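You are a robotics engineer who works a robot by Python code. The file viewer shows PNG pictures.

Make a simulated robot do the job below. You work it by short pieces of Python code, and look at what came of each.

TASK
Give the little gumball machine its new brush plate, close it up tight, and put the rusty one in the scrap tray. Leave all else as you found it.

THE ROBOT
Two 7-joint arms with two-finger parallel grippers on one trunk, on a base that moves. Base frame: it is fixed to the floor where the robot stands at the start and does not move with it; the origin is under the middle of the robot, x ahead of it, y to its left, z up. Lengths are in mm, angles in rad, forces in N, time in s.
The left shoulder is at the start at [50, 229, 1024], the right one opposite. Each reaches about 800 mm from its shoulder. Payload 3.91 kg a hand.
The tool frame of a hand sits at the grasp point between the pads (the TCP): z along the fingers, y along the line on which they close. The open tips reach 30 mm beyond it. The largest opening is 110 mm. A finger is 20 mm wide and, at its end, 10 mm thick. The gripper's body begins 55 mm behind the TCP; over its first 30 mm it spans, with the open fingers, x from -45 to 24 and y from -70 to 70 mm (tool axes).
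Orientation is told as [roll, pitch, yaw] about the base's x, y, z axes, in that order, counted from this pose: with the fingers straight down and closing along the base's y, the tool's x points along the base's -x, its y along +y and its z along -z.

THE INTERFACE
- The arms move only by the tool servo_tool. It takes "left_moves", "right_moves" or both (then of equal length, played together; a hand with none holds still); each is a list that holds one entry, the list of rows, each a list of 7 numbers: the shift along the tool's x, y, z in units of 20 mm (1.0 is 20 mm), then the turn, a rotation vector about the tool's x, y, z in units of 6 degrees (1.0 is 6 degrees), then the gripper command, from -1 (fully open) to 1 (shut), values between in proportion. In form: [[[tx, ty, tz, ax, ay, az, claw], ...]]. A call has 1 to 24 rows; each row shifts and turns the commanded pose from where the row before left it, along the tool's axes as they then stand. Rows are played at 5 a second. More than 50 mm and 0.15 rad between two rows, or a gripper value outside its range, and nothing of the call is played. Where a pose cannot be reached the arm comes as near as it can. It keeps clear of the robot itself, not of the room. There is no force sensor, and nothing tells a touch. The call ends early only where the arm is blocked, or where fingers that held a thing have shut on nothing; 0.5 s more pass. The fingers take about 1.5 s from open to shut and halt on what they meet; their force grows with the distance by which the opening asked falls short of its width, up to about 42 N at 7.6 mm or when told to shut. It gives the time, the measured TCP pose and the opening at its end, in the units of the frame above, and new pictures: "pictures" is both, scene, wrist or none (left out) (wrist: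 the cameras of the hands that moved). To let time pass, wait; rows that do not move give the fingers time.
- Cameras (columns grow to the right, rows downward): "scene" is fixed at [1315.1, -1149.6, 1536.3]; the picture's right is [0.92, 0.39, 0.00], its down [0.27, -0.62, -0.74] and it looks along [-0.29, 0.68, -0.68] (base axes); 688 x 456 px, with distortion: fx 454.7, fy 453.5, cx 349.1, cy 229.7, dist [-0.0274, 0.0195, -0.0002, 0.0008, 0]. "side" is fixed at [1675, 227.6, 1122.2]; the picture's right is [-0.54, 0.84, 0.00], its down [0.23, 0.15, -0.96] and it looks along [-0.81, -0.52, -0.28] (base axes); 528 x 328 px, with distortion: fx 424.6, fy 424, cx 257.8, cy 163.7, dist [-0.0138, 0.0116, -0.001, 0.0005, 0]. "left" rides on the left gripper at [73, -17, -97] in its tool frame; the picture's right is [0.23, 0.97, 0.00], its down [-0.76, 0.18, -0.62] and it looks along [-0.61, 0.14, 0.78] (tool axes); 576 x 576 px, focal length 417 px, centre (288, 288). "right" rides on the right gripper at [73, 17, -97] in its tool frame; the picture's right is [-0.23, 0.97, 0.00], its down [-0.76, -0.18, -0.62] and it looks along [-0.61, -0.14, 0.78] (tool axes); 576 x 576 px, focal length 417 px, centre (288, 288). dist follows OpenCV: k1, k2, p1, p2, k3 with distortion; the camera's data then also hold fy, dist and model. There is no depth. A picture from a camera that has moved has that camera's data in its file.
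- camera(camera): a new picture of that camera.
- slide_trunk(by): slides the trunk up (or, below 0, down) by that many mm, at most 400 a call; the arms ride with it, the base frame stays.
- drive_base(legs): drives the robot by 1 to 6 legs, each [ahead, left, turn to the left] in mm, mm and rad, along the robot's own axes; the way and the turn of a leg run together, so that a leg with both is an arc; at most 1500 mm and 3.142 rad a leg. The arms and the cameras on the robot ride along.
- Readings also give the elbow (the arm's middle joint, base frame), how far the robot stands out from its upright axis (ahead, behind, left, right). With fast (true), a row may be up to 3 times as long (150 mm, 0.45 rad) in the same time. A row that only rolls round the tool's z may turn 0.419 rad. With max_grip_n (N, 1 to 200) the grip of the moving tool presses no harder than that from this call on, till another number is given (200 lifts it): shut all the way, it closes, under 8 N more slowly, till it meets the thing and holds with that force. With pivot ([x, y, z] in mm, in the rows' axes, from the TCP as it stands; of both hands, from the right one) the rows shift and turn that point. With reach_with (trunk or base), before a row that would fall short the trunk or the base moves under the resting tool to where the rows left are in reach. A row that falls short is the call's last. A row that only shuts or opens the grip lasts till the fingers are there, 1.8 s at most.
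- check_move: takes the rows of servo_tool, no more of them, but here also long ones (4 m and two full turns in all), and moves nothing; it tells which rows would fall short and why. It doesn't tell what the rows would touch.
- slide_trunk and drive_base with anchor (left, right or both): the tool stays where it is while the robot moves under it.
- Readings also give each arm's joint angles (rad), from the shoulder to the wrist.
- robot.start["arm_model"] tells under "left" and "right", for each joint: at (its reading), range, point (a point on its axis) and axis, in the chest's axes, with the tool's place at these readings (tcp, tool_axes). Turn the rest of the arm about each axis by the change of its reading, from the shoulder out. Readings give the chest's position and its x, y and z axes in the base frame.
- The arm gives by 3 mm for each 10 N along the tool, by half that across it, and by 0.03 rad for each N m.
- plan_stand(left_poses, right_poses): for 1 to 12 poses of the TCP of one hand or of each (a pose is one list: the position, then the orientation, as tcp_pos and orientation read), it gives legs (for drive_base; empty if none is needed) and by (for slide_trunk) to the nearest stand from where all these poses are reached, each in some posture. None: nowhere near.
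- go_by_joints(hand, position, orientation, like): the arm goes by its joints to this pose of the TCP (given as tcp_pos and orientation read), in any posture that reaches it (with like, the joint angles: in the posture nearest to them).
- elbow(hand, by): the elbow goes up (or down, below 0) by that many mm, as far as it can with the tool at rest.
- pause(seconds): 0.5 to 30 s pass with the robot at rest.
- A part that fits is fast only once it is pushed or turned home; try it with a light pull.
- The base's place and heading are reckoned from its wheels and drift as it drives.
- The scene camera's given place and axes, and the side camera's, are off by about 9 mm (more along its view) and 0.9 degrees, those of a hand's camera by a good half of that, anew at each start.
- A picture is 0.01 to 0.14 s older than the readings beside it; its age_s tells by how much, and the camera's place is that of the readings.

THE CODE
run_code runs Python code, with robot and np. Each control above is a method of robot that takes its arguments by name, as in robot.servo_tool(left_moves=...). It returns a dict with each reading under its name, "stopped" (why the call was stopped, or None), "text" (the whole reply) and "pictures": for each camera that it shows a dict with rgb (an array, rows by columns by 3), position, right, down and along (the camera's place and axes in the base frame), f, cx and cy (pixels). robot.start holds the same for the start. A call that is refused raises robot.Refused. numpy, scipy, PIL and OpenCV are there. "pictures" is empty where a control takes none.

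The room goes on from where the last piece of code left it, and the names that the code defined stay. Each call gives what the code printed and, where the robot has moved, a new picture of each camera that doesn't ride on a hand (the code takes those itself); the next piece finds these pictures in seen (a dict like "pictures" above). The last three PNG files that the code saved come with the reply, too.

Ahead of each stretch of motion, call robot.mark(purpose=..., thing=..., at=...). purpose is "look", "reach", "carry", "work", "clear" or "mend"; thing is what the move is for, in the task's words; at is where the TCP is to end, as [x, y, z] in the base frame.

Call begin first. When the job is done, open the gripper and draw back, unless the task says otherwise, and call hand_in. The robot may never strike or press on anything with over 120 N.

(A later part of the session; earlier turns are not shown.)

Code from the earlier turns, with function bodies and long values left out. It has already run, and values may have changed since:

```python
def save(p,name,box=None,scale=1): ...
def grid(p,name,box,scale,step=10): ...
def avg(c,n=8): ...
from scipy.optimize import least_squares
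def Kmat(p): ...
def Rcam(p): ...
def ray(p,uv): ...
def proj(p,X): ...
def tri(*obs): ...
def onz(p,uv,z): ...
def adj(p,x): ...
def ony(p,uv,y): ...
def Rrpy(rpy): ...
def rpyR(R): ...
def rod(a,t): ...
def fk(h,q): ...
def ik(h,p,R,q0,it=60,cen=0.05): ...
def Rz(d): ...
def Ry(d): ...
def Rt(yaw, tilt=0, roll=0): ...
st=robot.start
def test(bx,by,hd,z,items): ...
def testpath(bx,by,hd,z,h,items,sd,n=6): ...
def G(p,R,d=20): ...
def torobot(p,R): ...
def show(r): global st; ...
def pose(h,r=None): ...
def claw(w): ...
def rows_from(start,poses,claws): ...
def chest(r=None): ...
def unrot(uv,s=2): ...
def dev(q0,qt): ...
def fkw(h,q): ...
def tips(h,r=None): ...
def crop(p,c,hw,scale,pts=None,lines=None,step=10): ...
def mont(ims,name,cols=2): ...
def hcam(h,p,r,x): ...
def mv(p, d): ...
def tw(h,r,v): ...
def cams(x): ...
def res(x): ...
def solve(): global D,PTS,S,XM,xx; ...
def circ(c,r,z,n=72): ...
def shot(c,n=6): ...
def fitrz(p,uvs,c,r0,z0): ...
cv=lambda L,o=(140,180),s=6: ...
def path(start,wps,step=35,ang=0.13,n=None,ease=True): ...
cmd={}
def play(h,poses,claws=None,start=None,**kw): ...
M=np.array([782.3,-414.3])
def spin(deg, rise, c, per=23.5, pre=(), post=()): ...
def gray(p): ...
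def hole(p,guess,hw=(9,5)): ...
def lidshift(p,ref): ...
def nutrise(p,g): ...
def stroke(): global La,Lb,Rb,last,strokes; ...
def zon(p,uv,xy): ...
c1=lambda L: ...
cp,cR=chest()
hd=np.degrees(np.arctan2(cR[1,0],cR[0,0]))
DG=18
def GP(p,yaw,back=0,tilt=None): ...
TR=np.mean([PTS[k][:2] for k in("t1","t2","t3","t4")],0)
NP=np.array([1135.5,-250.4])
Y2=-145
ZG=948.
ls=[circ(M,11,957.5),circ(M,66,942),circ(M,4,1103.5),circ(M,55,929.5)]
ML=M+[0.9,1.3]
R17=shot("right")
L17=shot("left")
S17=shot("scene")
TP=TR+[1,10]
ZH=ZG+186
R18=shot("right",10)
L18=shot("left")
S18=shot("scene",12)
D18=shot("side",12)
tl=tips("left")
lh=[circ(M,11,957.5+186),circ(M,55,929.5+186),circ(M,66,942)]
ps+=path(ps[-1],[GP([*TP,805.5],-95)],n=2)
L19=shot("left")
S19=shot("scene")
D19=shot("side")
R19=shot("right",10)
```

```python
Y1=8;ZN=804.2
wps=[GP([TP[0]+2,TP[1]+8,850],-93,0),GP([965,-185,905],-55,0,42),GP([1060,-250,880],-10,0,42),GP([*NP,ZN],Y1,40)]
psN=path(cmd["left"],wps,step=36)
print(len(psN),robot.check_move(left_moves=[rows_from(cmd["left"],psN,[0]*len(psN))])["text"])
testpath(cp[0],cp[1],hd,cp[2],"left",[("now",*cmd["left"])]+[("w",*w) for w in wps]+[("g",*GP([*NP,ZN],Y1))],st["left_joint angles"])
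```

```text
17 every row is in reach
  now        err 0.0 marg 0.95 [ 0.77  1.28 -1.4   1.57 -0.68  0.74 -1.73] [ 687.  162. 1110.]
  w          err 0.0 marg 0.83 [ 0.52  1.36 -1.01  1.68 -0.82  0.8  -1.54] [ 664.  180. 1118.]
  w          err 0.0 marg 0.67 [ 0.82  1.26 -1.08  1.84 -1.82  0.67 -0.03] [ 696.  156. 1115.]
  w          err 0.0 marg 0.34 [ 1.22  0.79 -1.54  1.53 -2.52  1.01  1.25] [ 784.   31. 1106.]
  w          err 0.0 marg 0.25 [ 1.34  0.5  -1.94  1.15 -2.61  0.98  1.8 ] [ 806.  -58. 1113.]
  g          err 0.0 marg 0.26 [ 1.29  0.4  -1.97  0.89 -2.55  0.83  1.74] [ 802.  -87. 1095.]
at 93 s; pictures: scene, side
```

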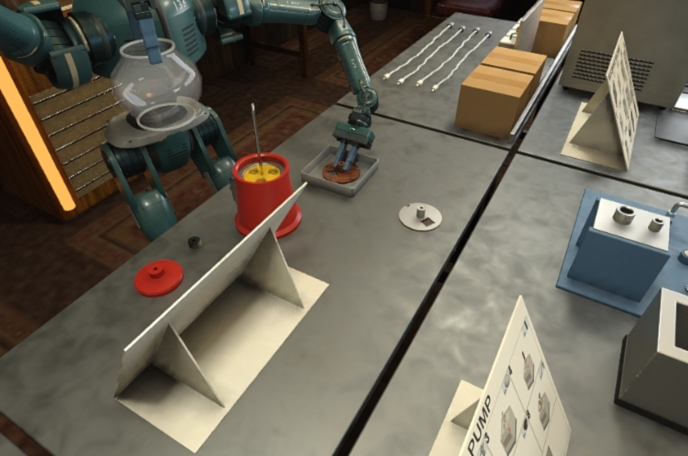

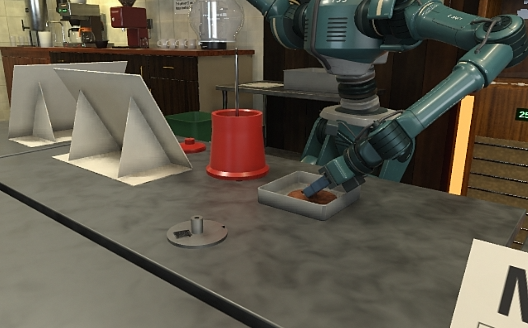

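```python
robot.mark(purpose="clear",thing="rusty brush plate",at=GP([*TP,808],-95)[0].tolist())
play("left",[GP([*TP,808],-95)]*2,[1,claw(44)],start=cmd["left"])
robot.mark(purpose="reach",thing="new brush plate",at=GP([*NP,ZN],Y1)[0].tolist())
psN=path(cmd["left"],wps,step=36)
play("left",psN,claw(44),start=cmd["left"])
L20=shot("left");S20=shot("scene");D20=shot("side")
ln=[circ(NP,11,813.7),circ(NP,55,785.7),circ(NP,4.5,813.7)];tl=tips("left")
mont([crop(L20,(288,230),160,2.25,tl,ln,step=40),crop(L20,(288,210),60,6,tl,ln),crop(D20,(205,215),45,8,tl,ln),crop(S20,(410,200),40,9,tl,ln)],"a.png")
```

```text
stopped: None t 94.2
left [ 870.5 -134.1  819.7] [-0.11 49.96 85.14] w 44.0 [ 0.91  1.28 -1.57  1.57 -0.6   0.71 -1.77]
right [ 681.4 -555.7 1272.7] [-0.06  0.23 55.23] w 91.7 [ 2.31  0.6  -1.66  1.62  2.21 -1.87 -0.27]
err [ 0.05 -0.11  0.13] [ 0.03 -0.08  0.23]
left joints allow a turn about the tool's z of [1.222, -5.236]
stopped: None t 98.1
left [1091.9 -258.   843.2] [   0.06   50.19 -172.  ] w 44.0 [ 1.13  0.53 -1.55  1.15 -2.79  1.07  1.6 ]
right [ 681.4 -555.6 1272.6] [-0.06  0.23 55.23] w 91.7 [ 2.31  0.6  -1.66  1.62  2.21 -1.87 -0.27]
err [ 0.4  -1.42  1.72] [-0.01 -0.19 -0.05]
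left joints allow a turn about the tool's z of [5.061, -1.396]
at 98 s; pictures: scene, side, a.png
```

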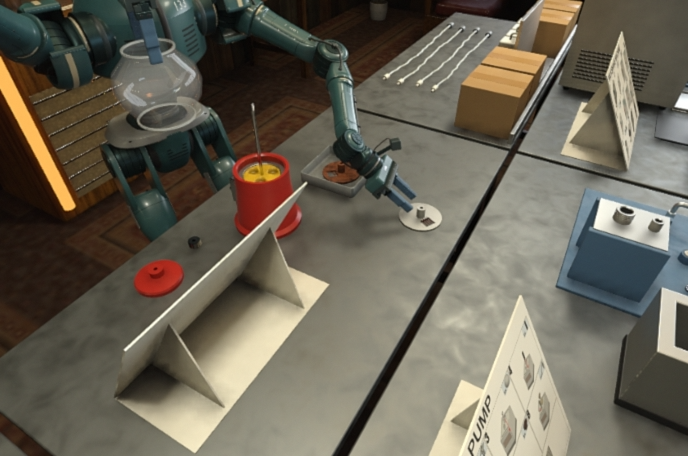

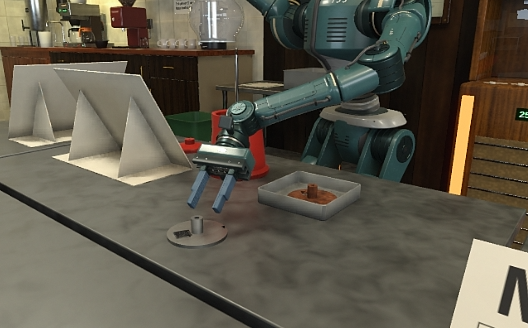

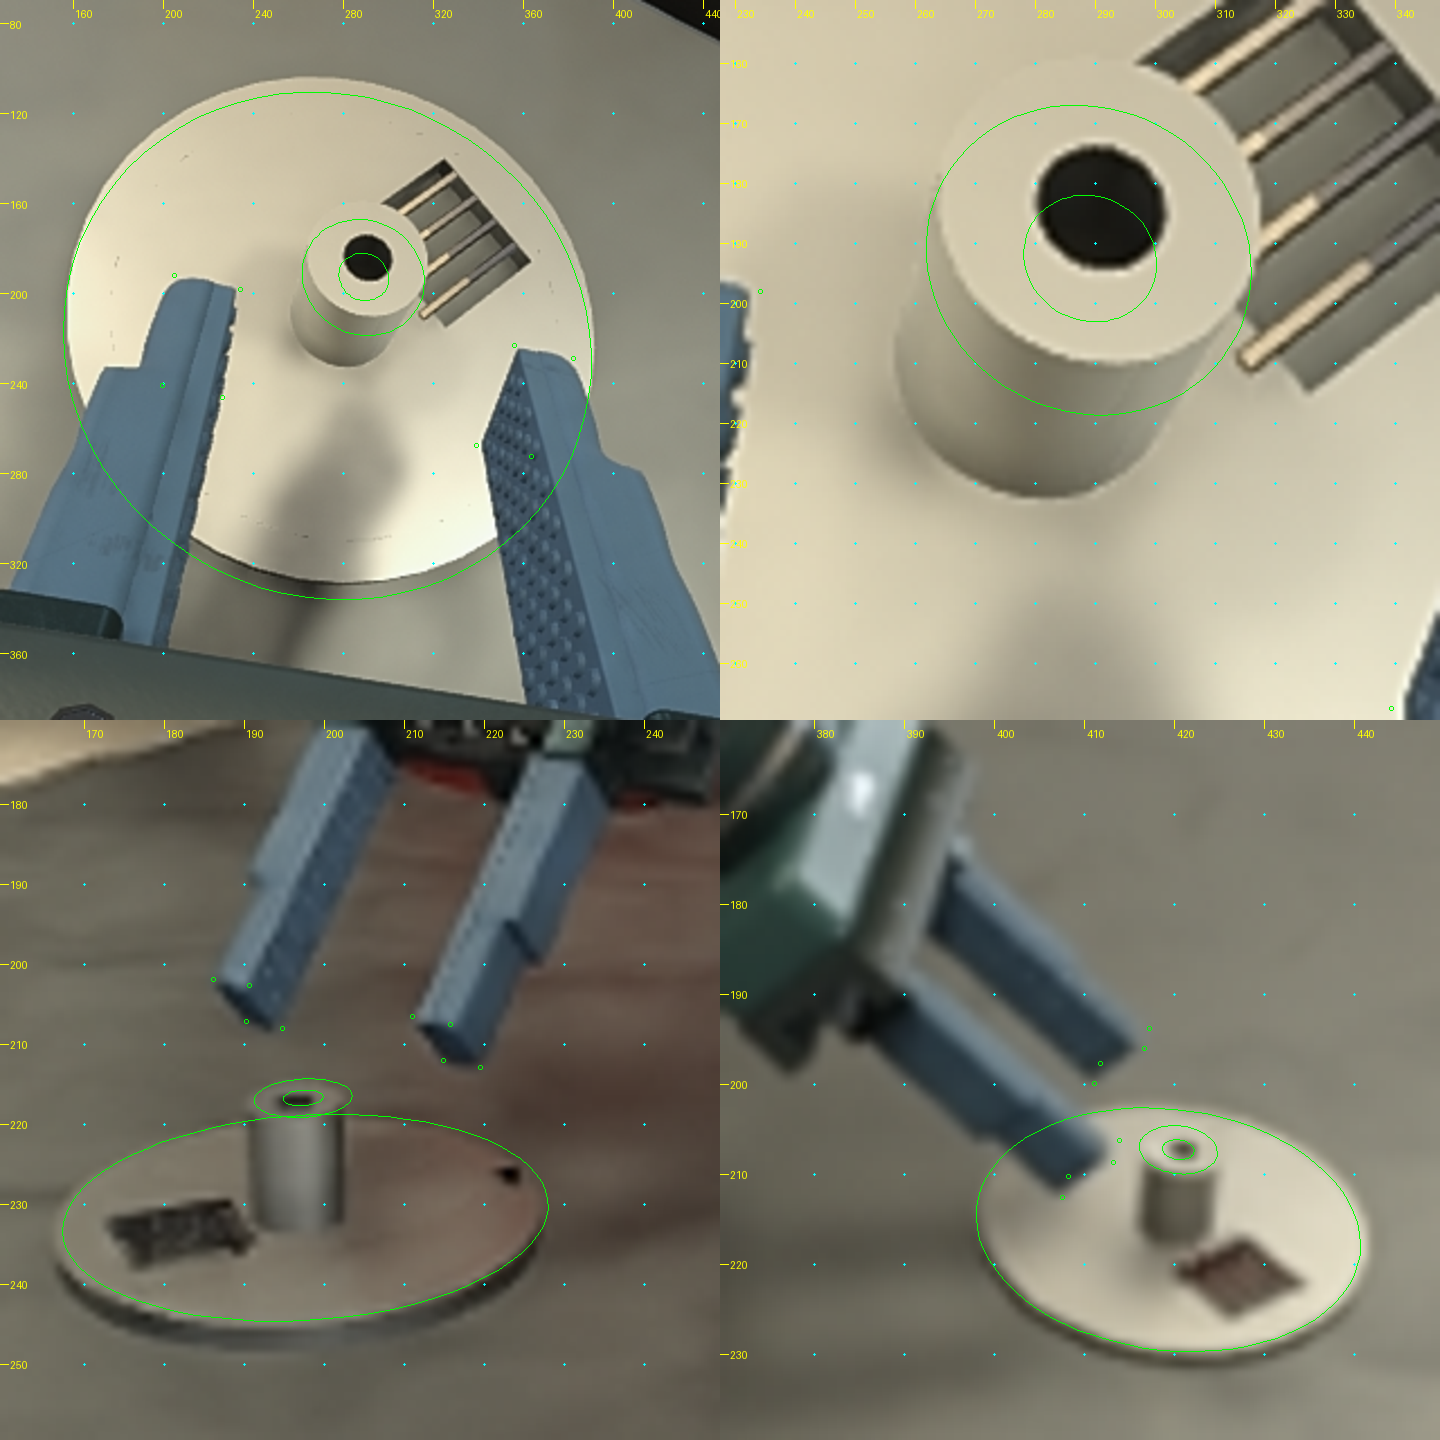

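```python
from scipy.ndimage import map_coordinates,gaussian_filter
def atpose(h,p,pose_):
    return hcam(h,p.get("raw",p),{h+"_tcp_pos":pose_[0],h+"_orientation":rpyR(pose_[1])},XM[h])
def edges(p,c,r,z,angs,w=6):
    img=gaussian_filter(np.asarray(p["rgb"],float),(0.7,0.7,0));out=[]
    for a in np.radians(angs):
        d=np.array([np.cos(a),np.sin(a),0]);X=np.r_[c,z]+r*d
        u,u2=proj(p,[X,X+d]);n=(u2-u)/np.linalg.norm(u2-u);ts=np.arange(-w,w+.01,0.1);pts=u+ts[:,None]*n
        if pts.min()<1 or pts[:,0].max()>img.shape[1]-2 or pts[:,1].max()>img.shape[0]-2: continue
        v=np.stack([map_coordinates(img[...,k],[pts[:,1],pts[:,0]],order=1) for k in range(3)],1)
        g=np.linalg.norm(np.gradient(gaussian_filter(v,(5,0)),axis=0),axis=1);i=g.argmax()
        if 3<i<len(ts)-4: out.append(pts[i])
    return np.array(out)
def fitcirc(p,uvs,c,r,z,free="z"):
    def f(x):
        rr,zz=(r,x[2]) if free=="z" else (x[2],z)
        return [np.linalg.norm(onz(p,uv,zz)[:2]-x[:2])-rr for uv in uvs]
    s=least_squares(f,[*c,z if free=="z" else r],loss="cauchy",f_scale=0.15);return s.x,float(np.median(np.abs(s.fun)))
Lo=atpose("left",L18,GP([*ML,ZG],Y2));Ln=atpose("left",L20,cmd["left"])
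eo=edges(Lo,ML,55,929.5,Y2+np.arange(-120,121,3));fo=fitcirc(Lo,eo,ML,55,929.5);print("old plate",fo)
c0=onz(Ln,(291,184),812)[:2]
en=edges(Ln,c0,55,784,Y1+np.r_[np.arange(-100,101,3),np.arange(152,208,3)]);fn=fitcirc(Ln,en,c0,55,784);print("new plate",fn)
ho=fitcirc(Lo,edges(Lo,onz(Lo,(296,239),fo[0][2]+28)[:2],4.4,fo[0][2]+28,np.arange(0,360,10),3),ML,4.4,fo[0][2]+28,"r");print("old hole",ho)
hn=fitcirc(Ln,edges(Ln,onz(Ln,(291,184),fn[0][2]+28)[:2],4.4,fn[0][2]+28,np.arange(0,360,10),3),c0,4.4,fn[0][2]+28,"r");print("new hole",hn)
mont([crop(L18,(357,203),36,10),crop(L20,(344,163),36,10),crop(L18,(170,340),25,14),crop(L17,(170,340),25,14)],"a.png")
```

```text
old plate (array([ 781.18, -414.42,  927.92]), 0.04554180490828941)
new plate (array([1138.33, -248.5 ,  784.04]), 0.055270145789585)
old hole (array([ 781.05, -414.36,    4.46]), 0.023103097717848353)
new hole (array([1138.62, -248.61,    4.37]), 0.020554798094067905)
at 98 s; pictures: a.png
```

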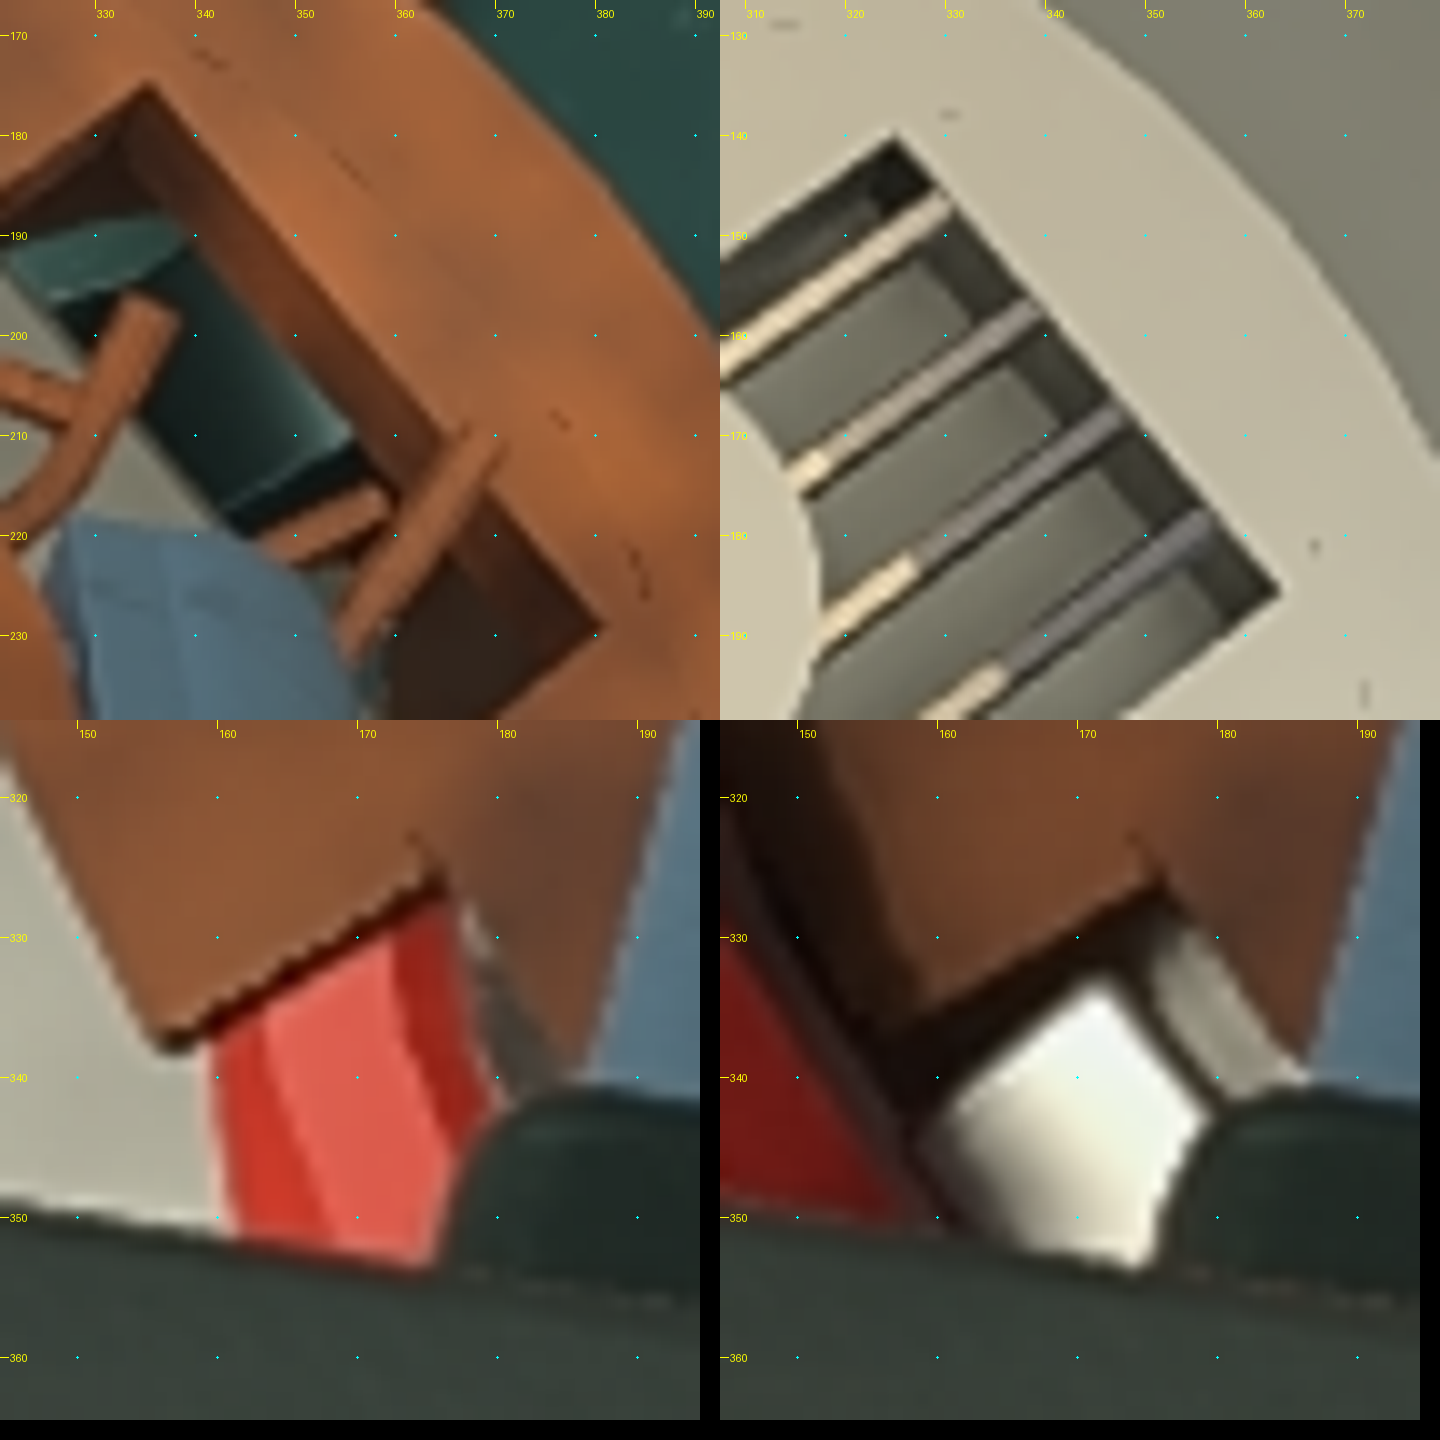

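```python
def winang(p,uvs,f):
    a=np.mean([onz(p,uv,f[2])[:2] for uv in uvs],0)-f[:2];return np.degrees(np.arctan2(a[1],a[0])),np.linalg.norm(a)
ao=winang(Lo,[(335.3,174.8),(381,229)],fo[0]);an=winang(Ln,[(324.8,139.8),(363.7,185.7)],fn[0])
print(ao,an)
relo=(ao[0]-Y2+180)%360-180;Y1n=an[0]-relo;print("rel",relo,"Y1",Y1n)
off=Rz(Y1n-Y2)@(np.r_[ML,ZG]-fo[0]);Gn=fn[0]+off;print(off,Gn)
ps=path(cmd["left"],[GP(Gn,Y1n)],n=3)
print(robot.check_move(left_moves=[rows_from(cmd["left"],ps,[0]*len(ps))])["text"])
assert abs(Y1n-Y1)<5 and np.linalg.norm(Gn-np.r_[NP,ZN])<8
play("left",ps+[ps[-1]],[claw(40)]*3+[1],start=cmd["left"])
L21=shot("left")
mont([crop(L18,(275,250),150,2.4,step=40),crop(L21,(275,250),150,2.4,step=40),crop(L18,(310,225),60,6),crop(L21,(310,225),60,6)],"a.png")
```

```text
(np.float64(173.3180881565278), np.float64(41.749161240673125)) (np.float64(-33.453407564944406), np.float64(41.726707669788844))
rel -41.68191184347222 Y1 8.228504278527815
[-2.44 -0.36 20.08] [1135.89 -248.85  804.11]
every row is in reach
stopped: None t 99.9
left [1123.2 -252.2  816.4] [  -0.06   50.31 -172.06] w 21.1 [ 1.17  0.43 -1.69  0.88 -2.7   0.88  1.62]
right [ 681.4 -555.7 1272.6] [-0.06  0.23 55.23] w 91.7 [ 2.31  0.6  -1.66  1.62  2.21 -1.87 -0.27]
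err [ 0.96 -1.37  0.72] [ 0.08 -0.3  -0.24]
left joints allow a turn about the tool's z of [4.887, -1.571]
at 100 s; pictures: scene, side, a.png
```

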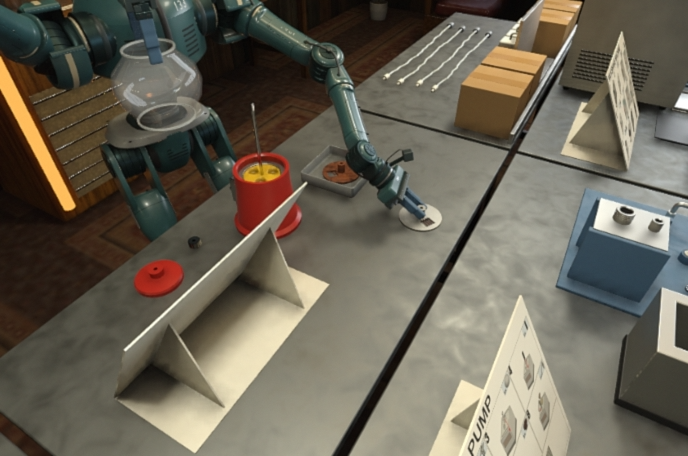

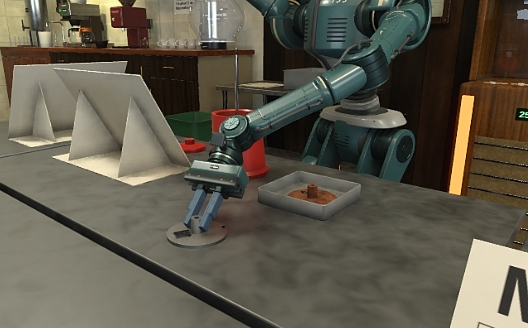

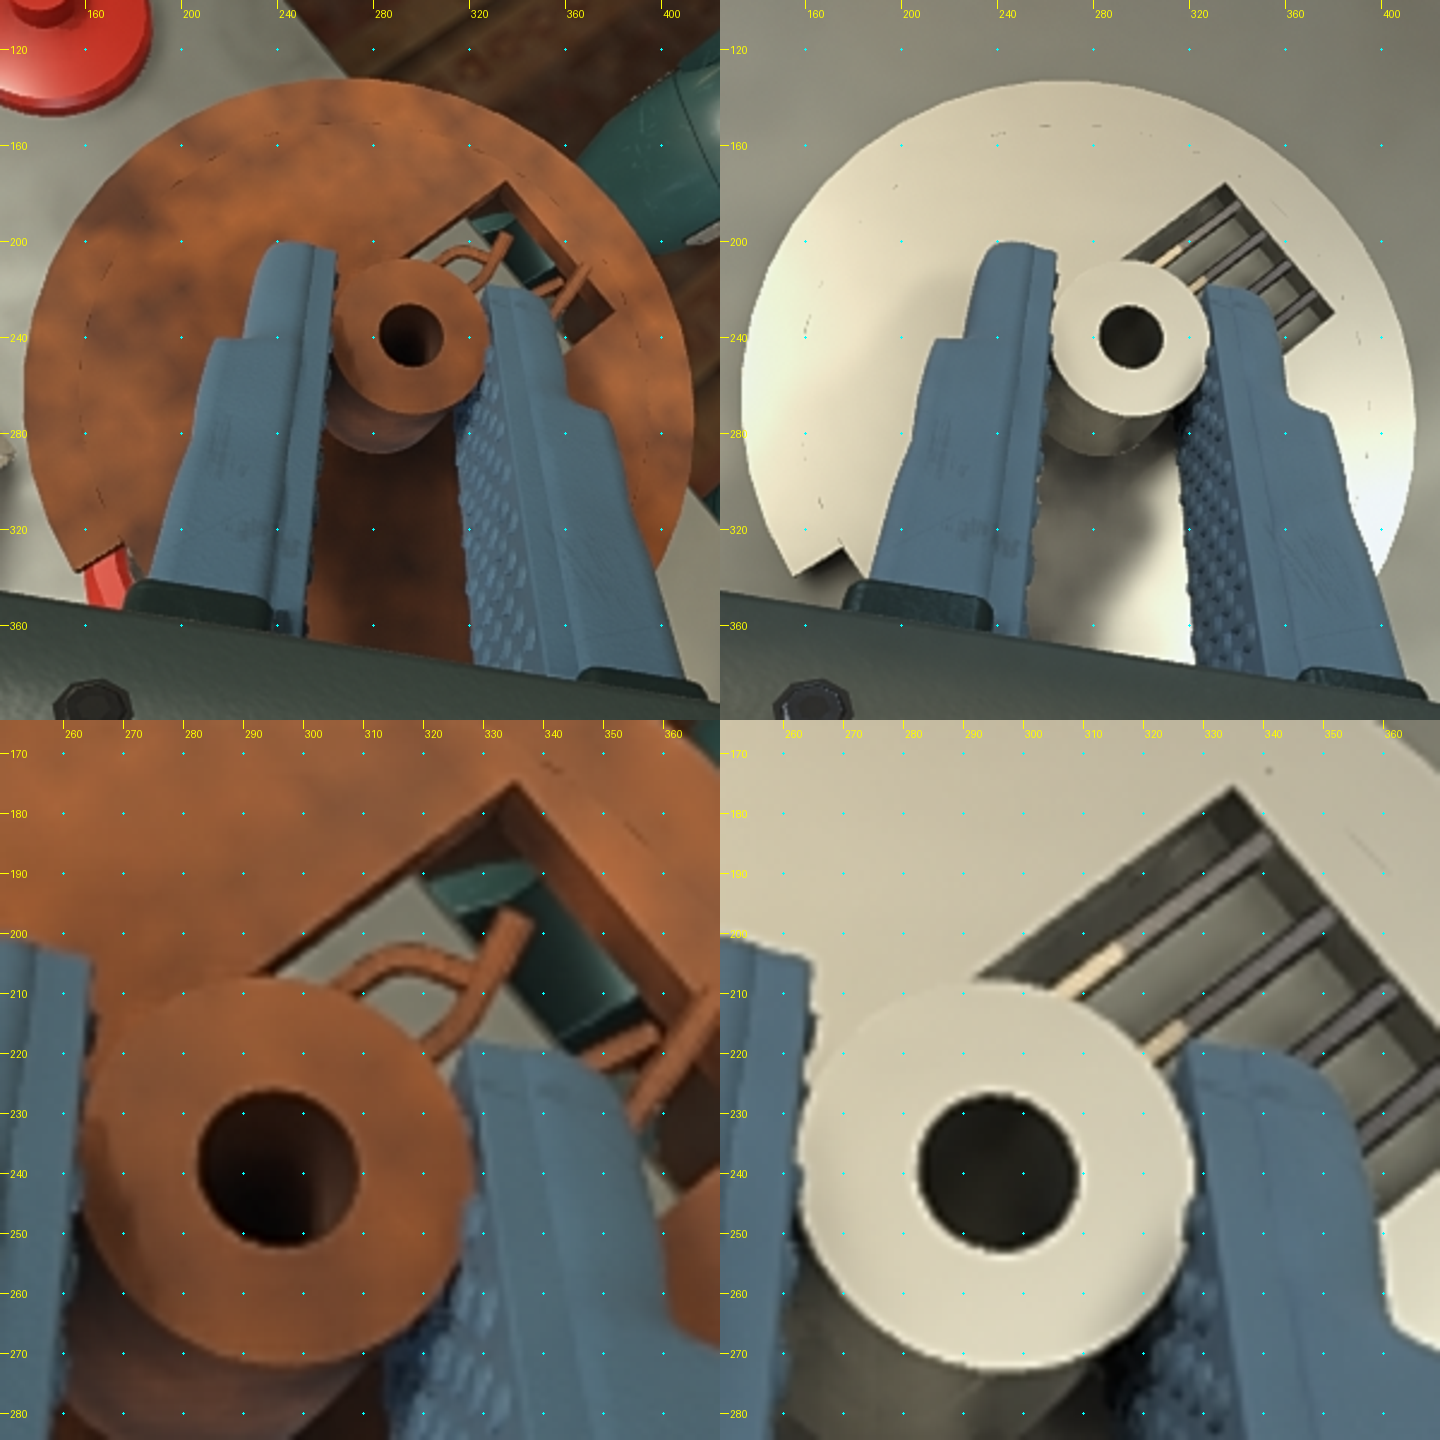

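```python
robot.mark(purpose="carry",thing="new brush plate",at=GP([*ML,ZG],Y2)[0].tolist())
wps=[GP(Gn+[-3,0,30],Y1n),GP([1105,-252,900],-10),GP([1000,-290,1030],-58),GP([880,-350,1135],-115),GP([*(ML+[6,4]),1145],Y2)]
ps=path(cmd["left"],wps,step=36,ang=0.143)+[GP([*ML,ZH+4],Y2),GP([*ML,ZH],Y2)]
rows=rows_from(cmd["left"],ps,[1]*len(ps));print(len(ps),max(np.linalg.norm(r[3:6]) for r in rows)*6)
t=robot.check_move(left_moves=[rows_from(cmd["left"],ps[1::2],[1]*len(ps))])["text"];print(t)
assert "every row" in t
play("left",ps,1,start=cmd["left"])
R22=shot("right",10);L22=shot("left");S22=shot("scene",12);D22=shot("side",12)
mont([crop(L18,(230,200),170,2.1,step=40),crop(L22,(230,200),170,2.1,step=40),crop(R18,(315,310),90,4,step=20),crop(R22,(315,310),90,4,step=20)],"a.png")
mont([crop(D18,(236,45),(30,20),12),crop(D22,(236,45),(30,20),12),crop(S18,(251,102),(30,20),12),crop(S22,(251,102),(30,20),12)],"b.png")
```

```text
23 8.004515257485547
every row is in reach
stopped: None t 104.9
left [ 795.5 -404.7 1145.1] [-0.06 49.85 35.18] w 21.1 [ 1.64  0.56 -1.41  1.45 -0.72  1.46 -1.2 ]
right [ 681.5 -555.7 1272.6] [-0.06  0.23 55.23] w 91.6 [ 2.31  0.6  -1.66  1.62  2.21 -1.87 -0.27]
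err [ 1.    0.39 -0.47] [ 0.06 -0.15  0.22]
left joints allow a turn about the tool's z of [1.92, -4.887]
at 105 s; pictures: scene, side, a.png, b.png
```

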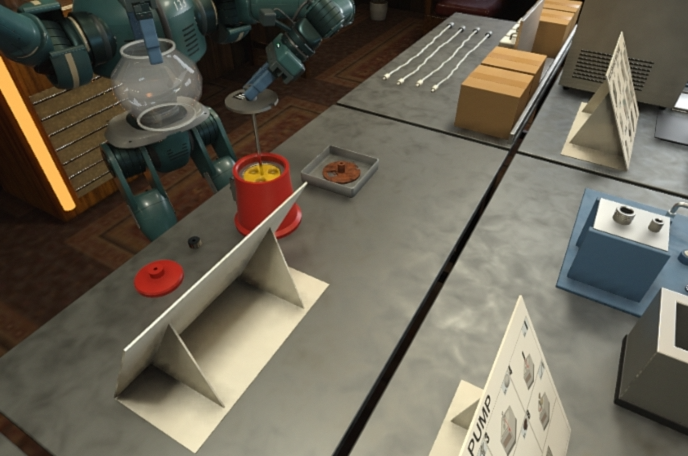

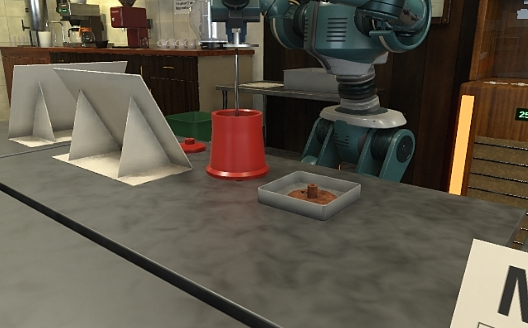

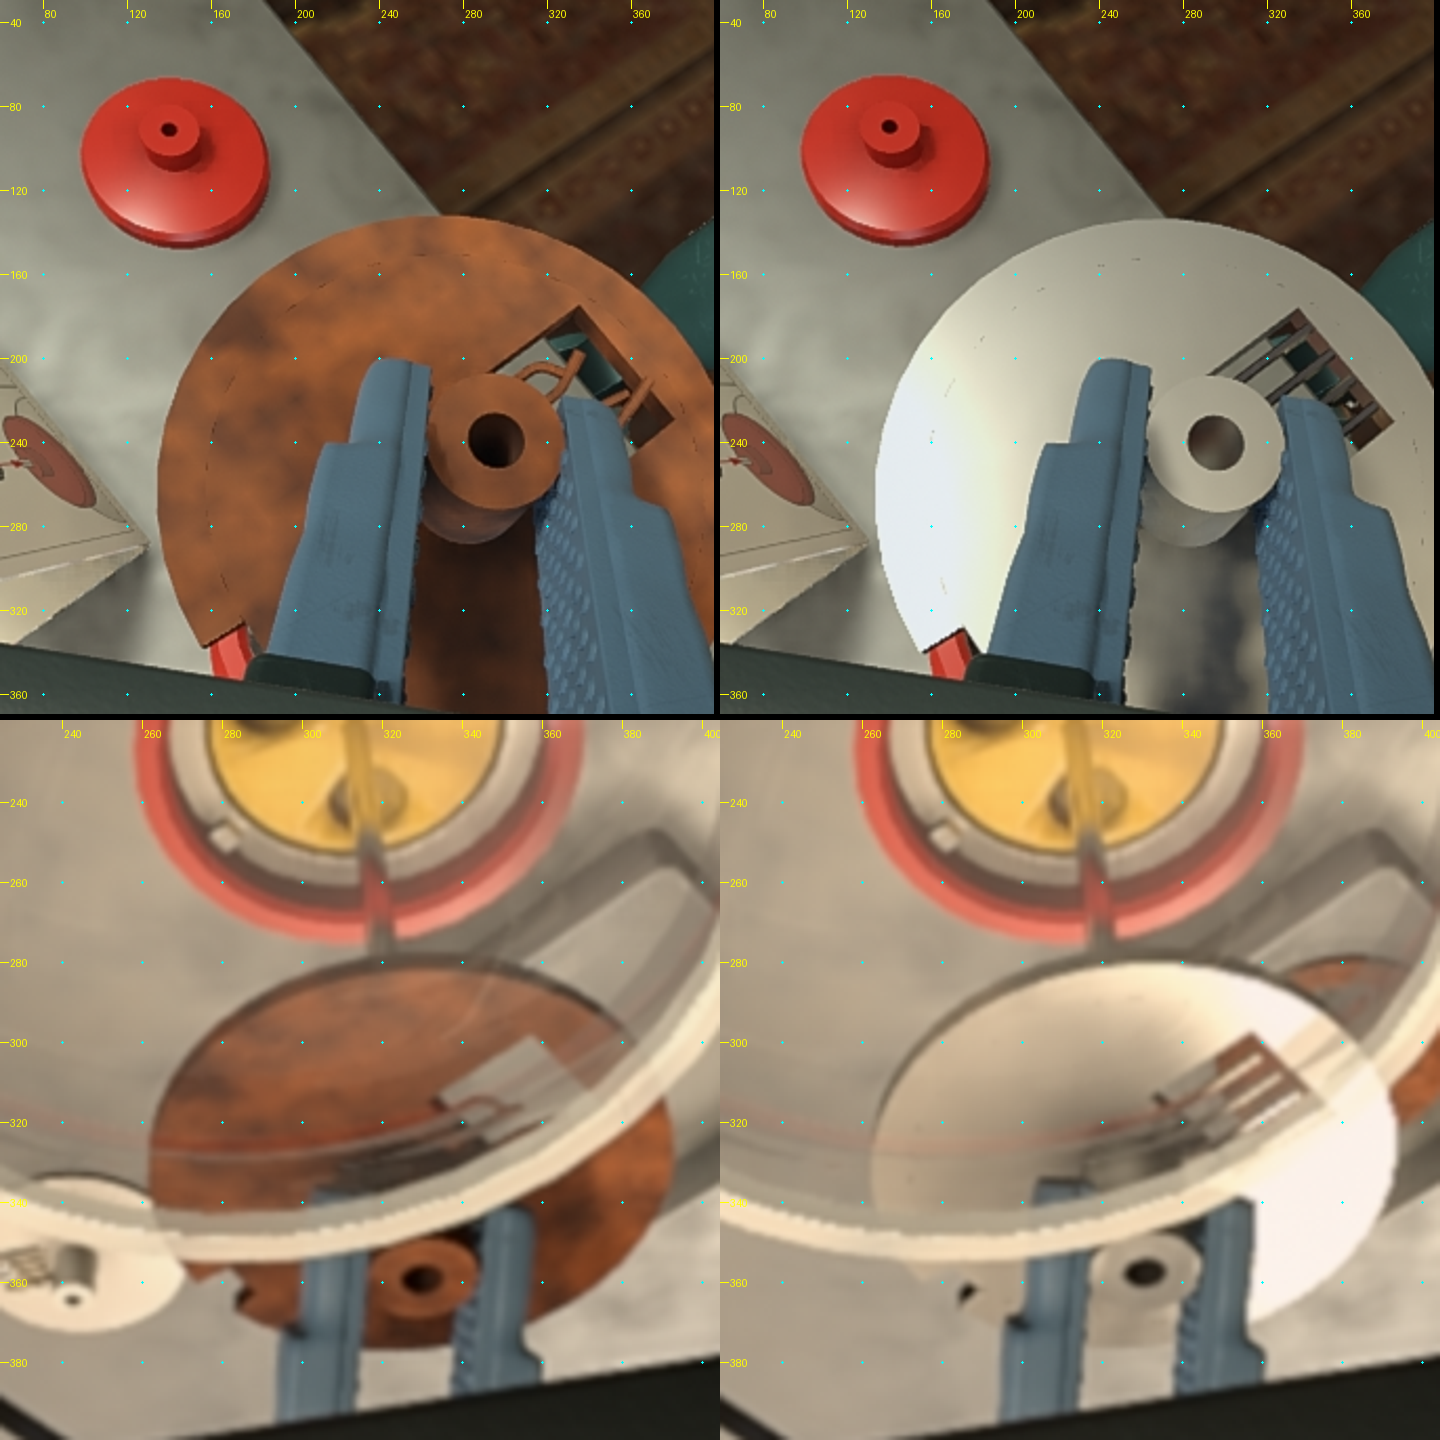

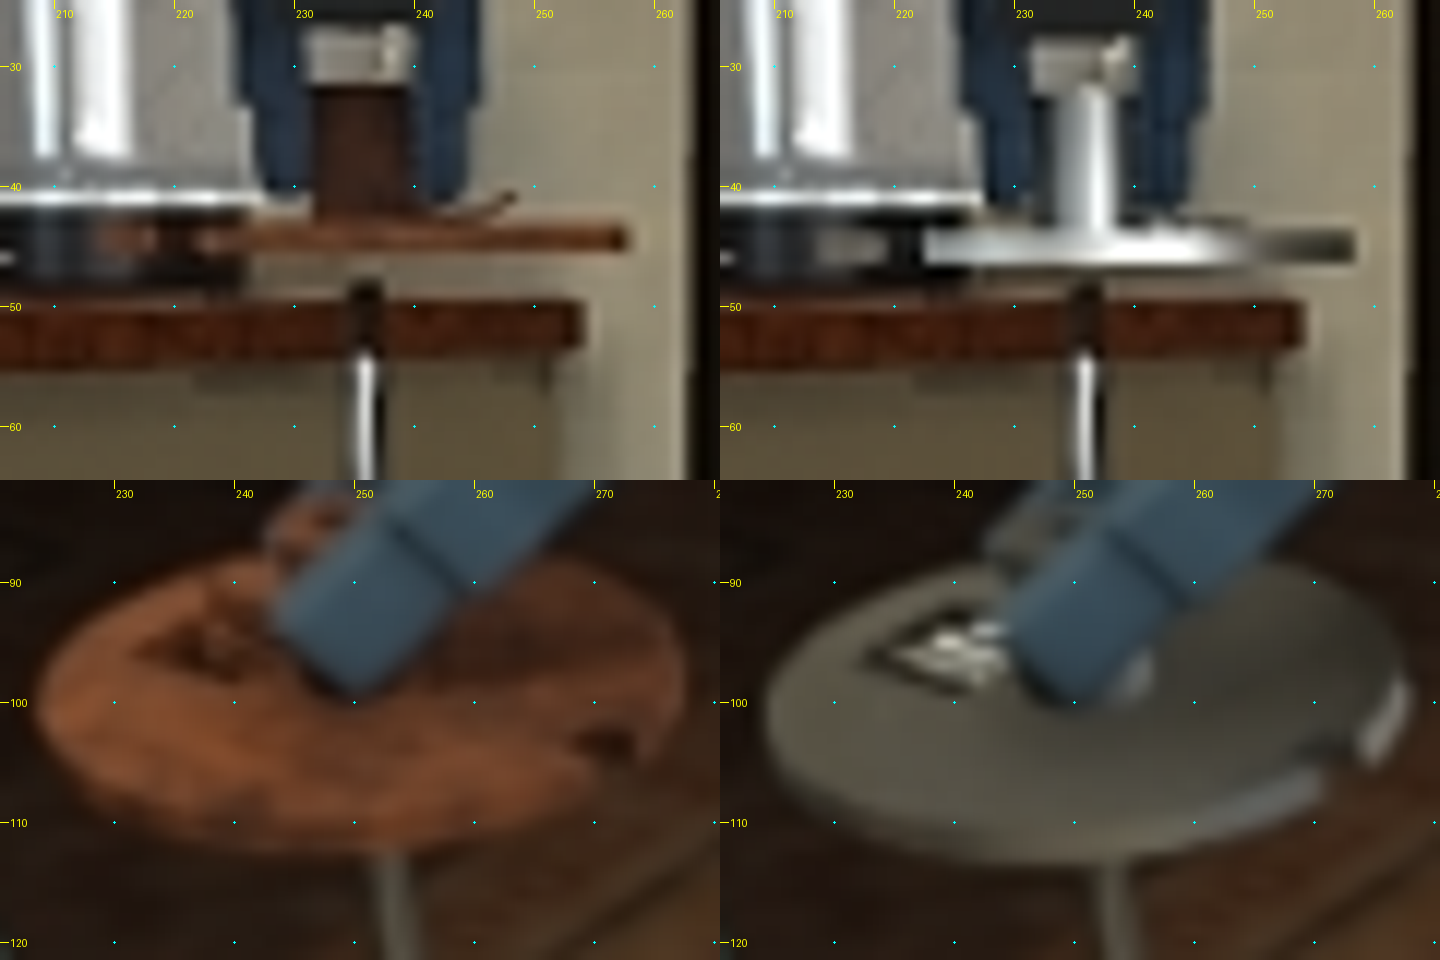

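```python
MI=ML+[-0.4,-0.5]
ps=[GP([*MI,ZH-d],Y2) for d in (2,5,8,11)]
play("left",ps,1,start=cmd["left"])
R23=shot("right",10);L23=shot("left");D23=shot("side",12)
mont([crop(L23,(275,250),150,2.4,step=40),crop(R23,(315,310),90,4,step=20),crop(D23,(236,45),(30,20),12)],"a.png")
```

```text
stopped: None t 106.0
left [ 794.5 -405.8 1133.2] [-0.06 49.85 35.18] w 21.1 [ 1.62  0.56 -1.41  1.46 -0.74  1.44 -1.21]
right [ 681.5 -555.8 1272.6] [-0.06  0.23 55.23] w 91.6 [ 2.31  0.6  -1.66  1.62  2.21 -1.87 -0.27]
err [ 0.4  -0.21 -1.37] [ 0.06 -0.15  0.22]
left joints allow a turn about the tool's z of [1.92, -4.887]
at 106 s; pictures: scene, side, a.png
```

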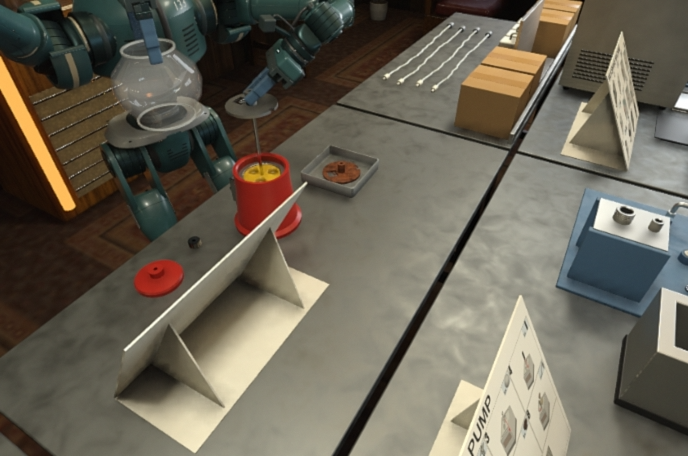

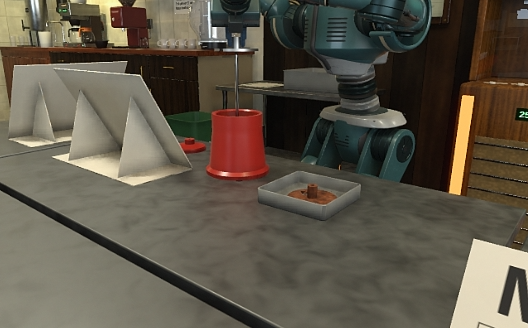

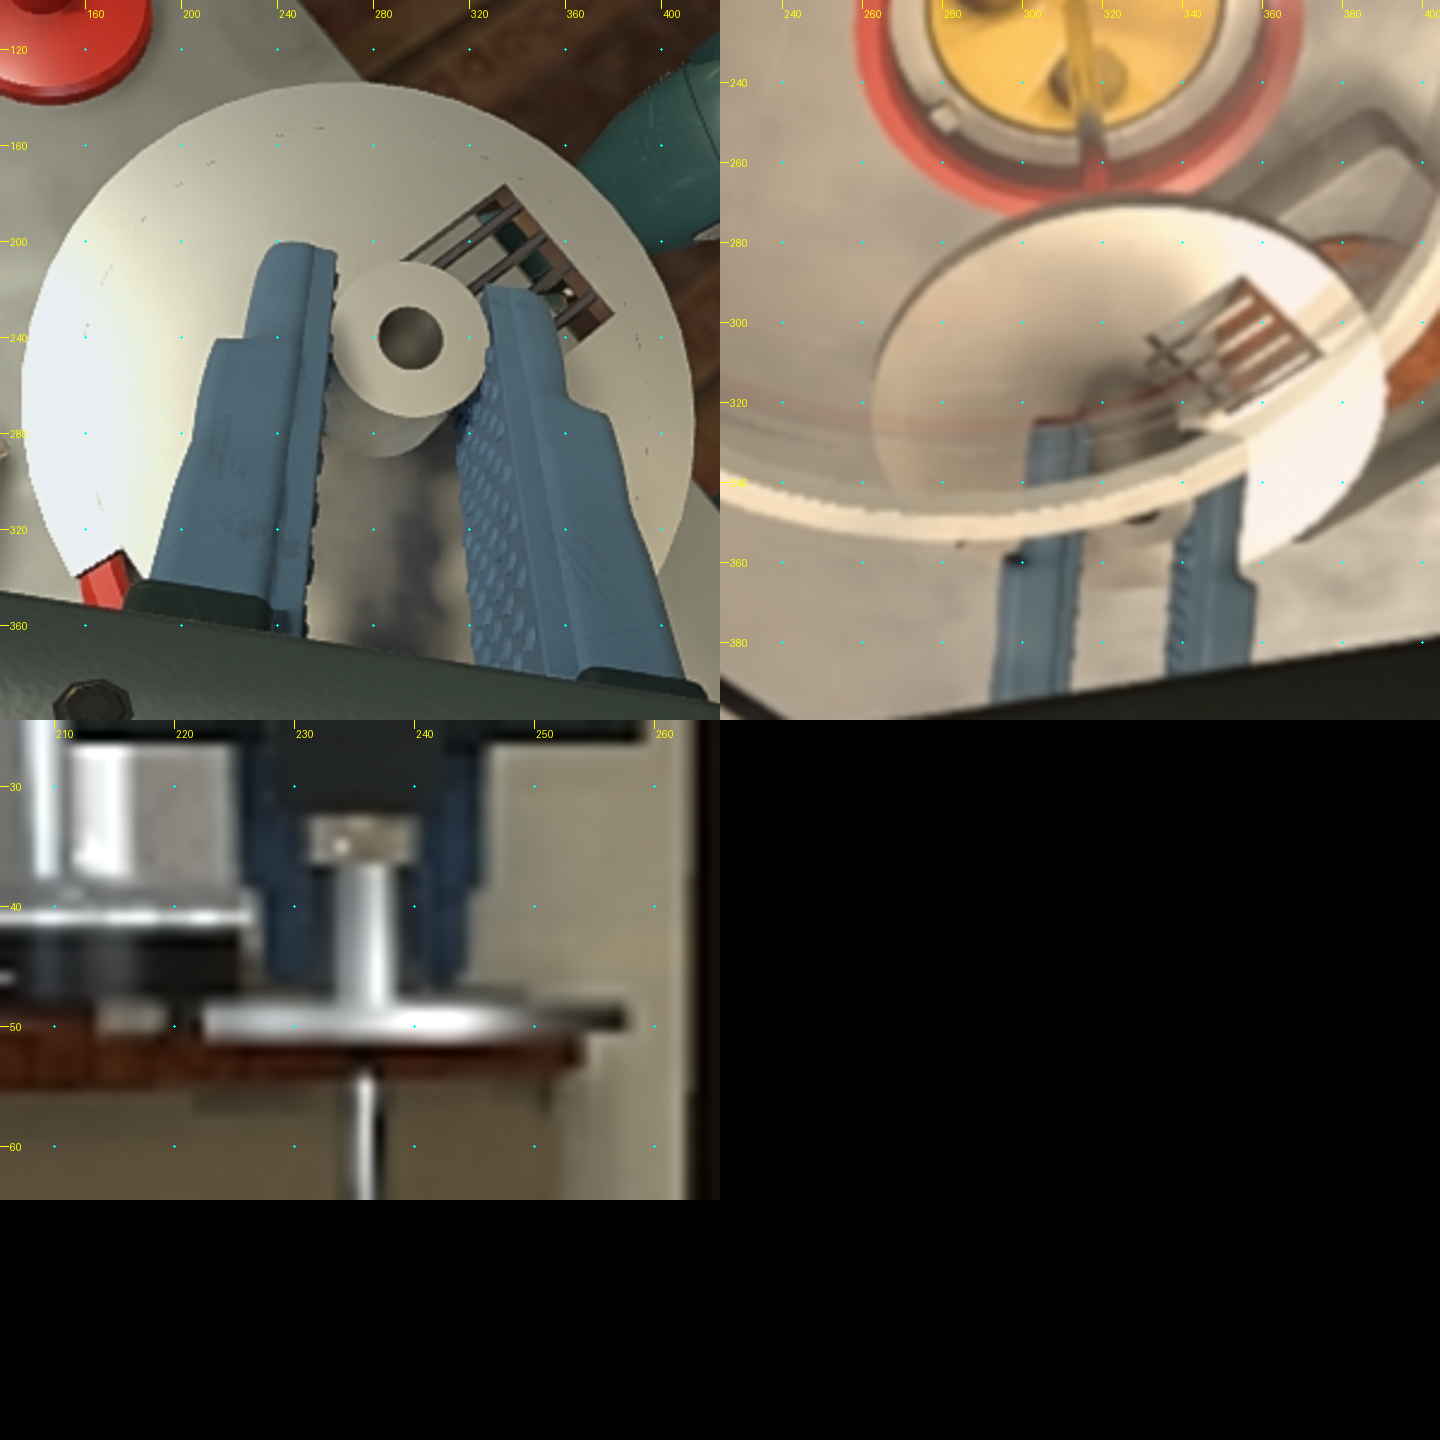

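```python
Y2b=Y2-0.5
ps=path(cmd["left"],[GP([*MI,ZG+12],Y2b)],step=16)
play("left",ps,1,start=cmd["left"])
R24=shot("right",10);L24=shot("left")
mont([crop(L24,(275,250),190,1.9,step=40),crop(R24,(305,235),45,8,step=20),crop(L24,(170,340),25,14),crop(L17,(170,340),25,14)],"a.png")
```

```text
stopped: None t 108.8
left [ 794.7 -406.7  971.8] [-0.11 49.9  34.61] w 21.1 [ 1.37  0.56 -1.55  1.44 -0.86  1.26 -1.45]
right [ 681.5 -555.8 1272.6] [ 0.06  0.23 55.23] w 91.6 [ 2.31  0.6  -1.66  1.62  2.21 -1.87 -0.27]
err [ 0.54 -1.01  0.23] [-0.01 -0.12  0.19]
left joints allow a turn about the tool's z of [1.571, -5.061]
at 109 s; pictures: scene, side, a.png
```

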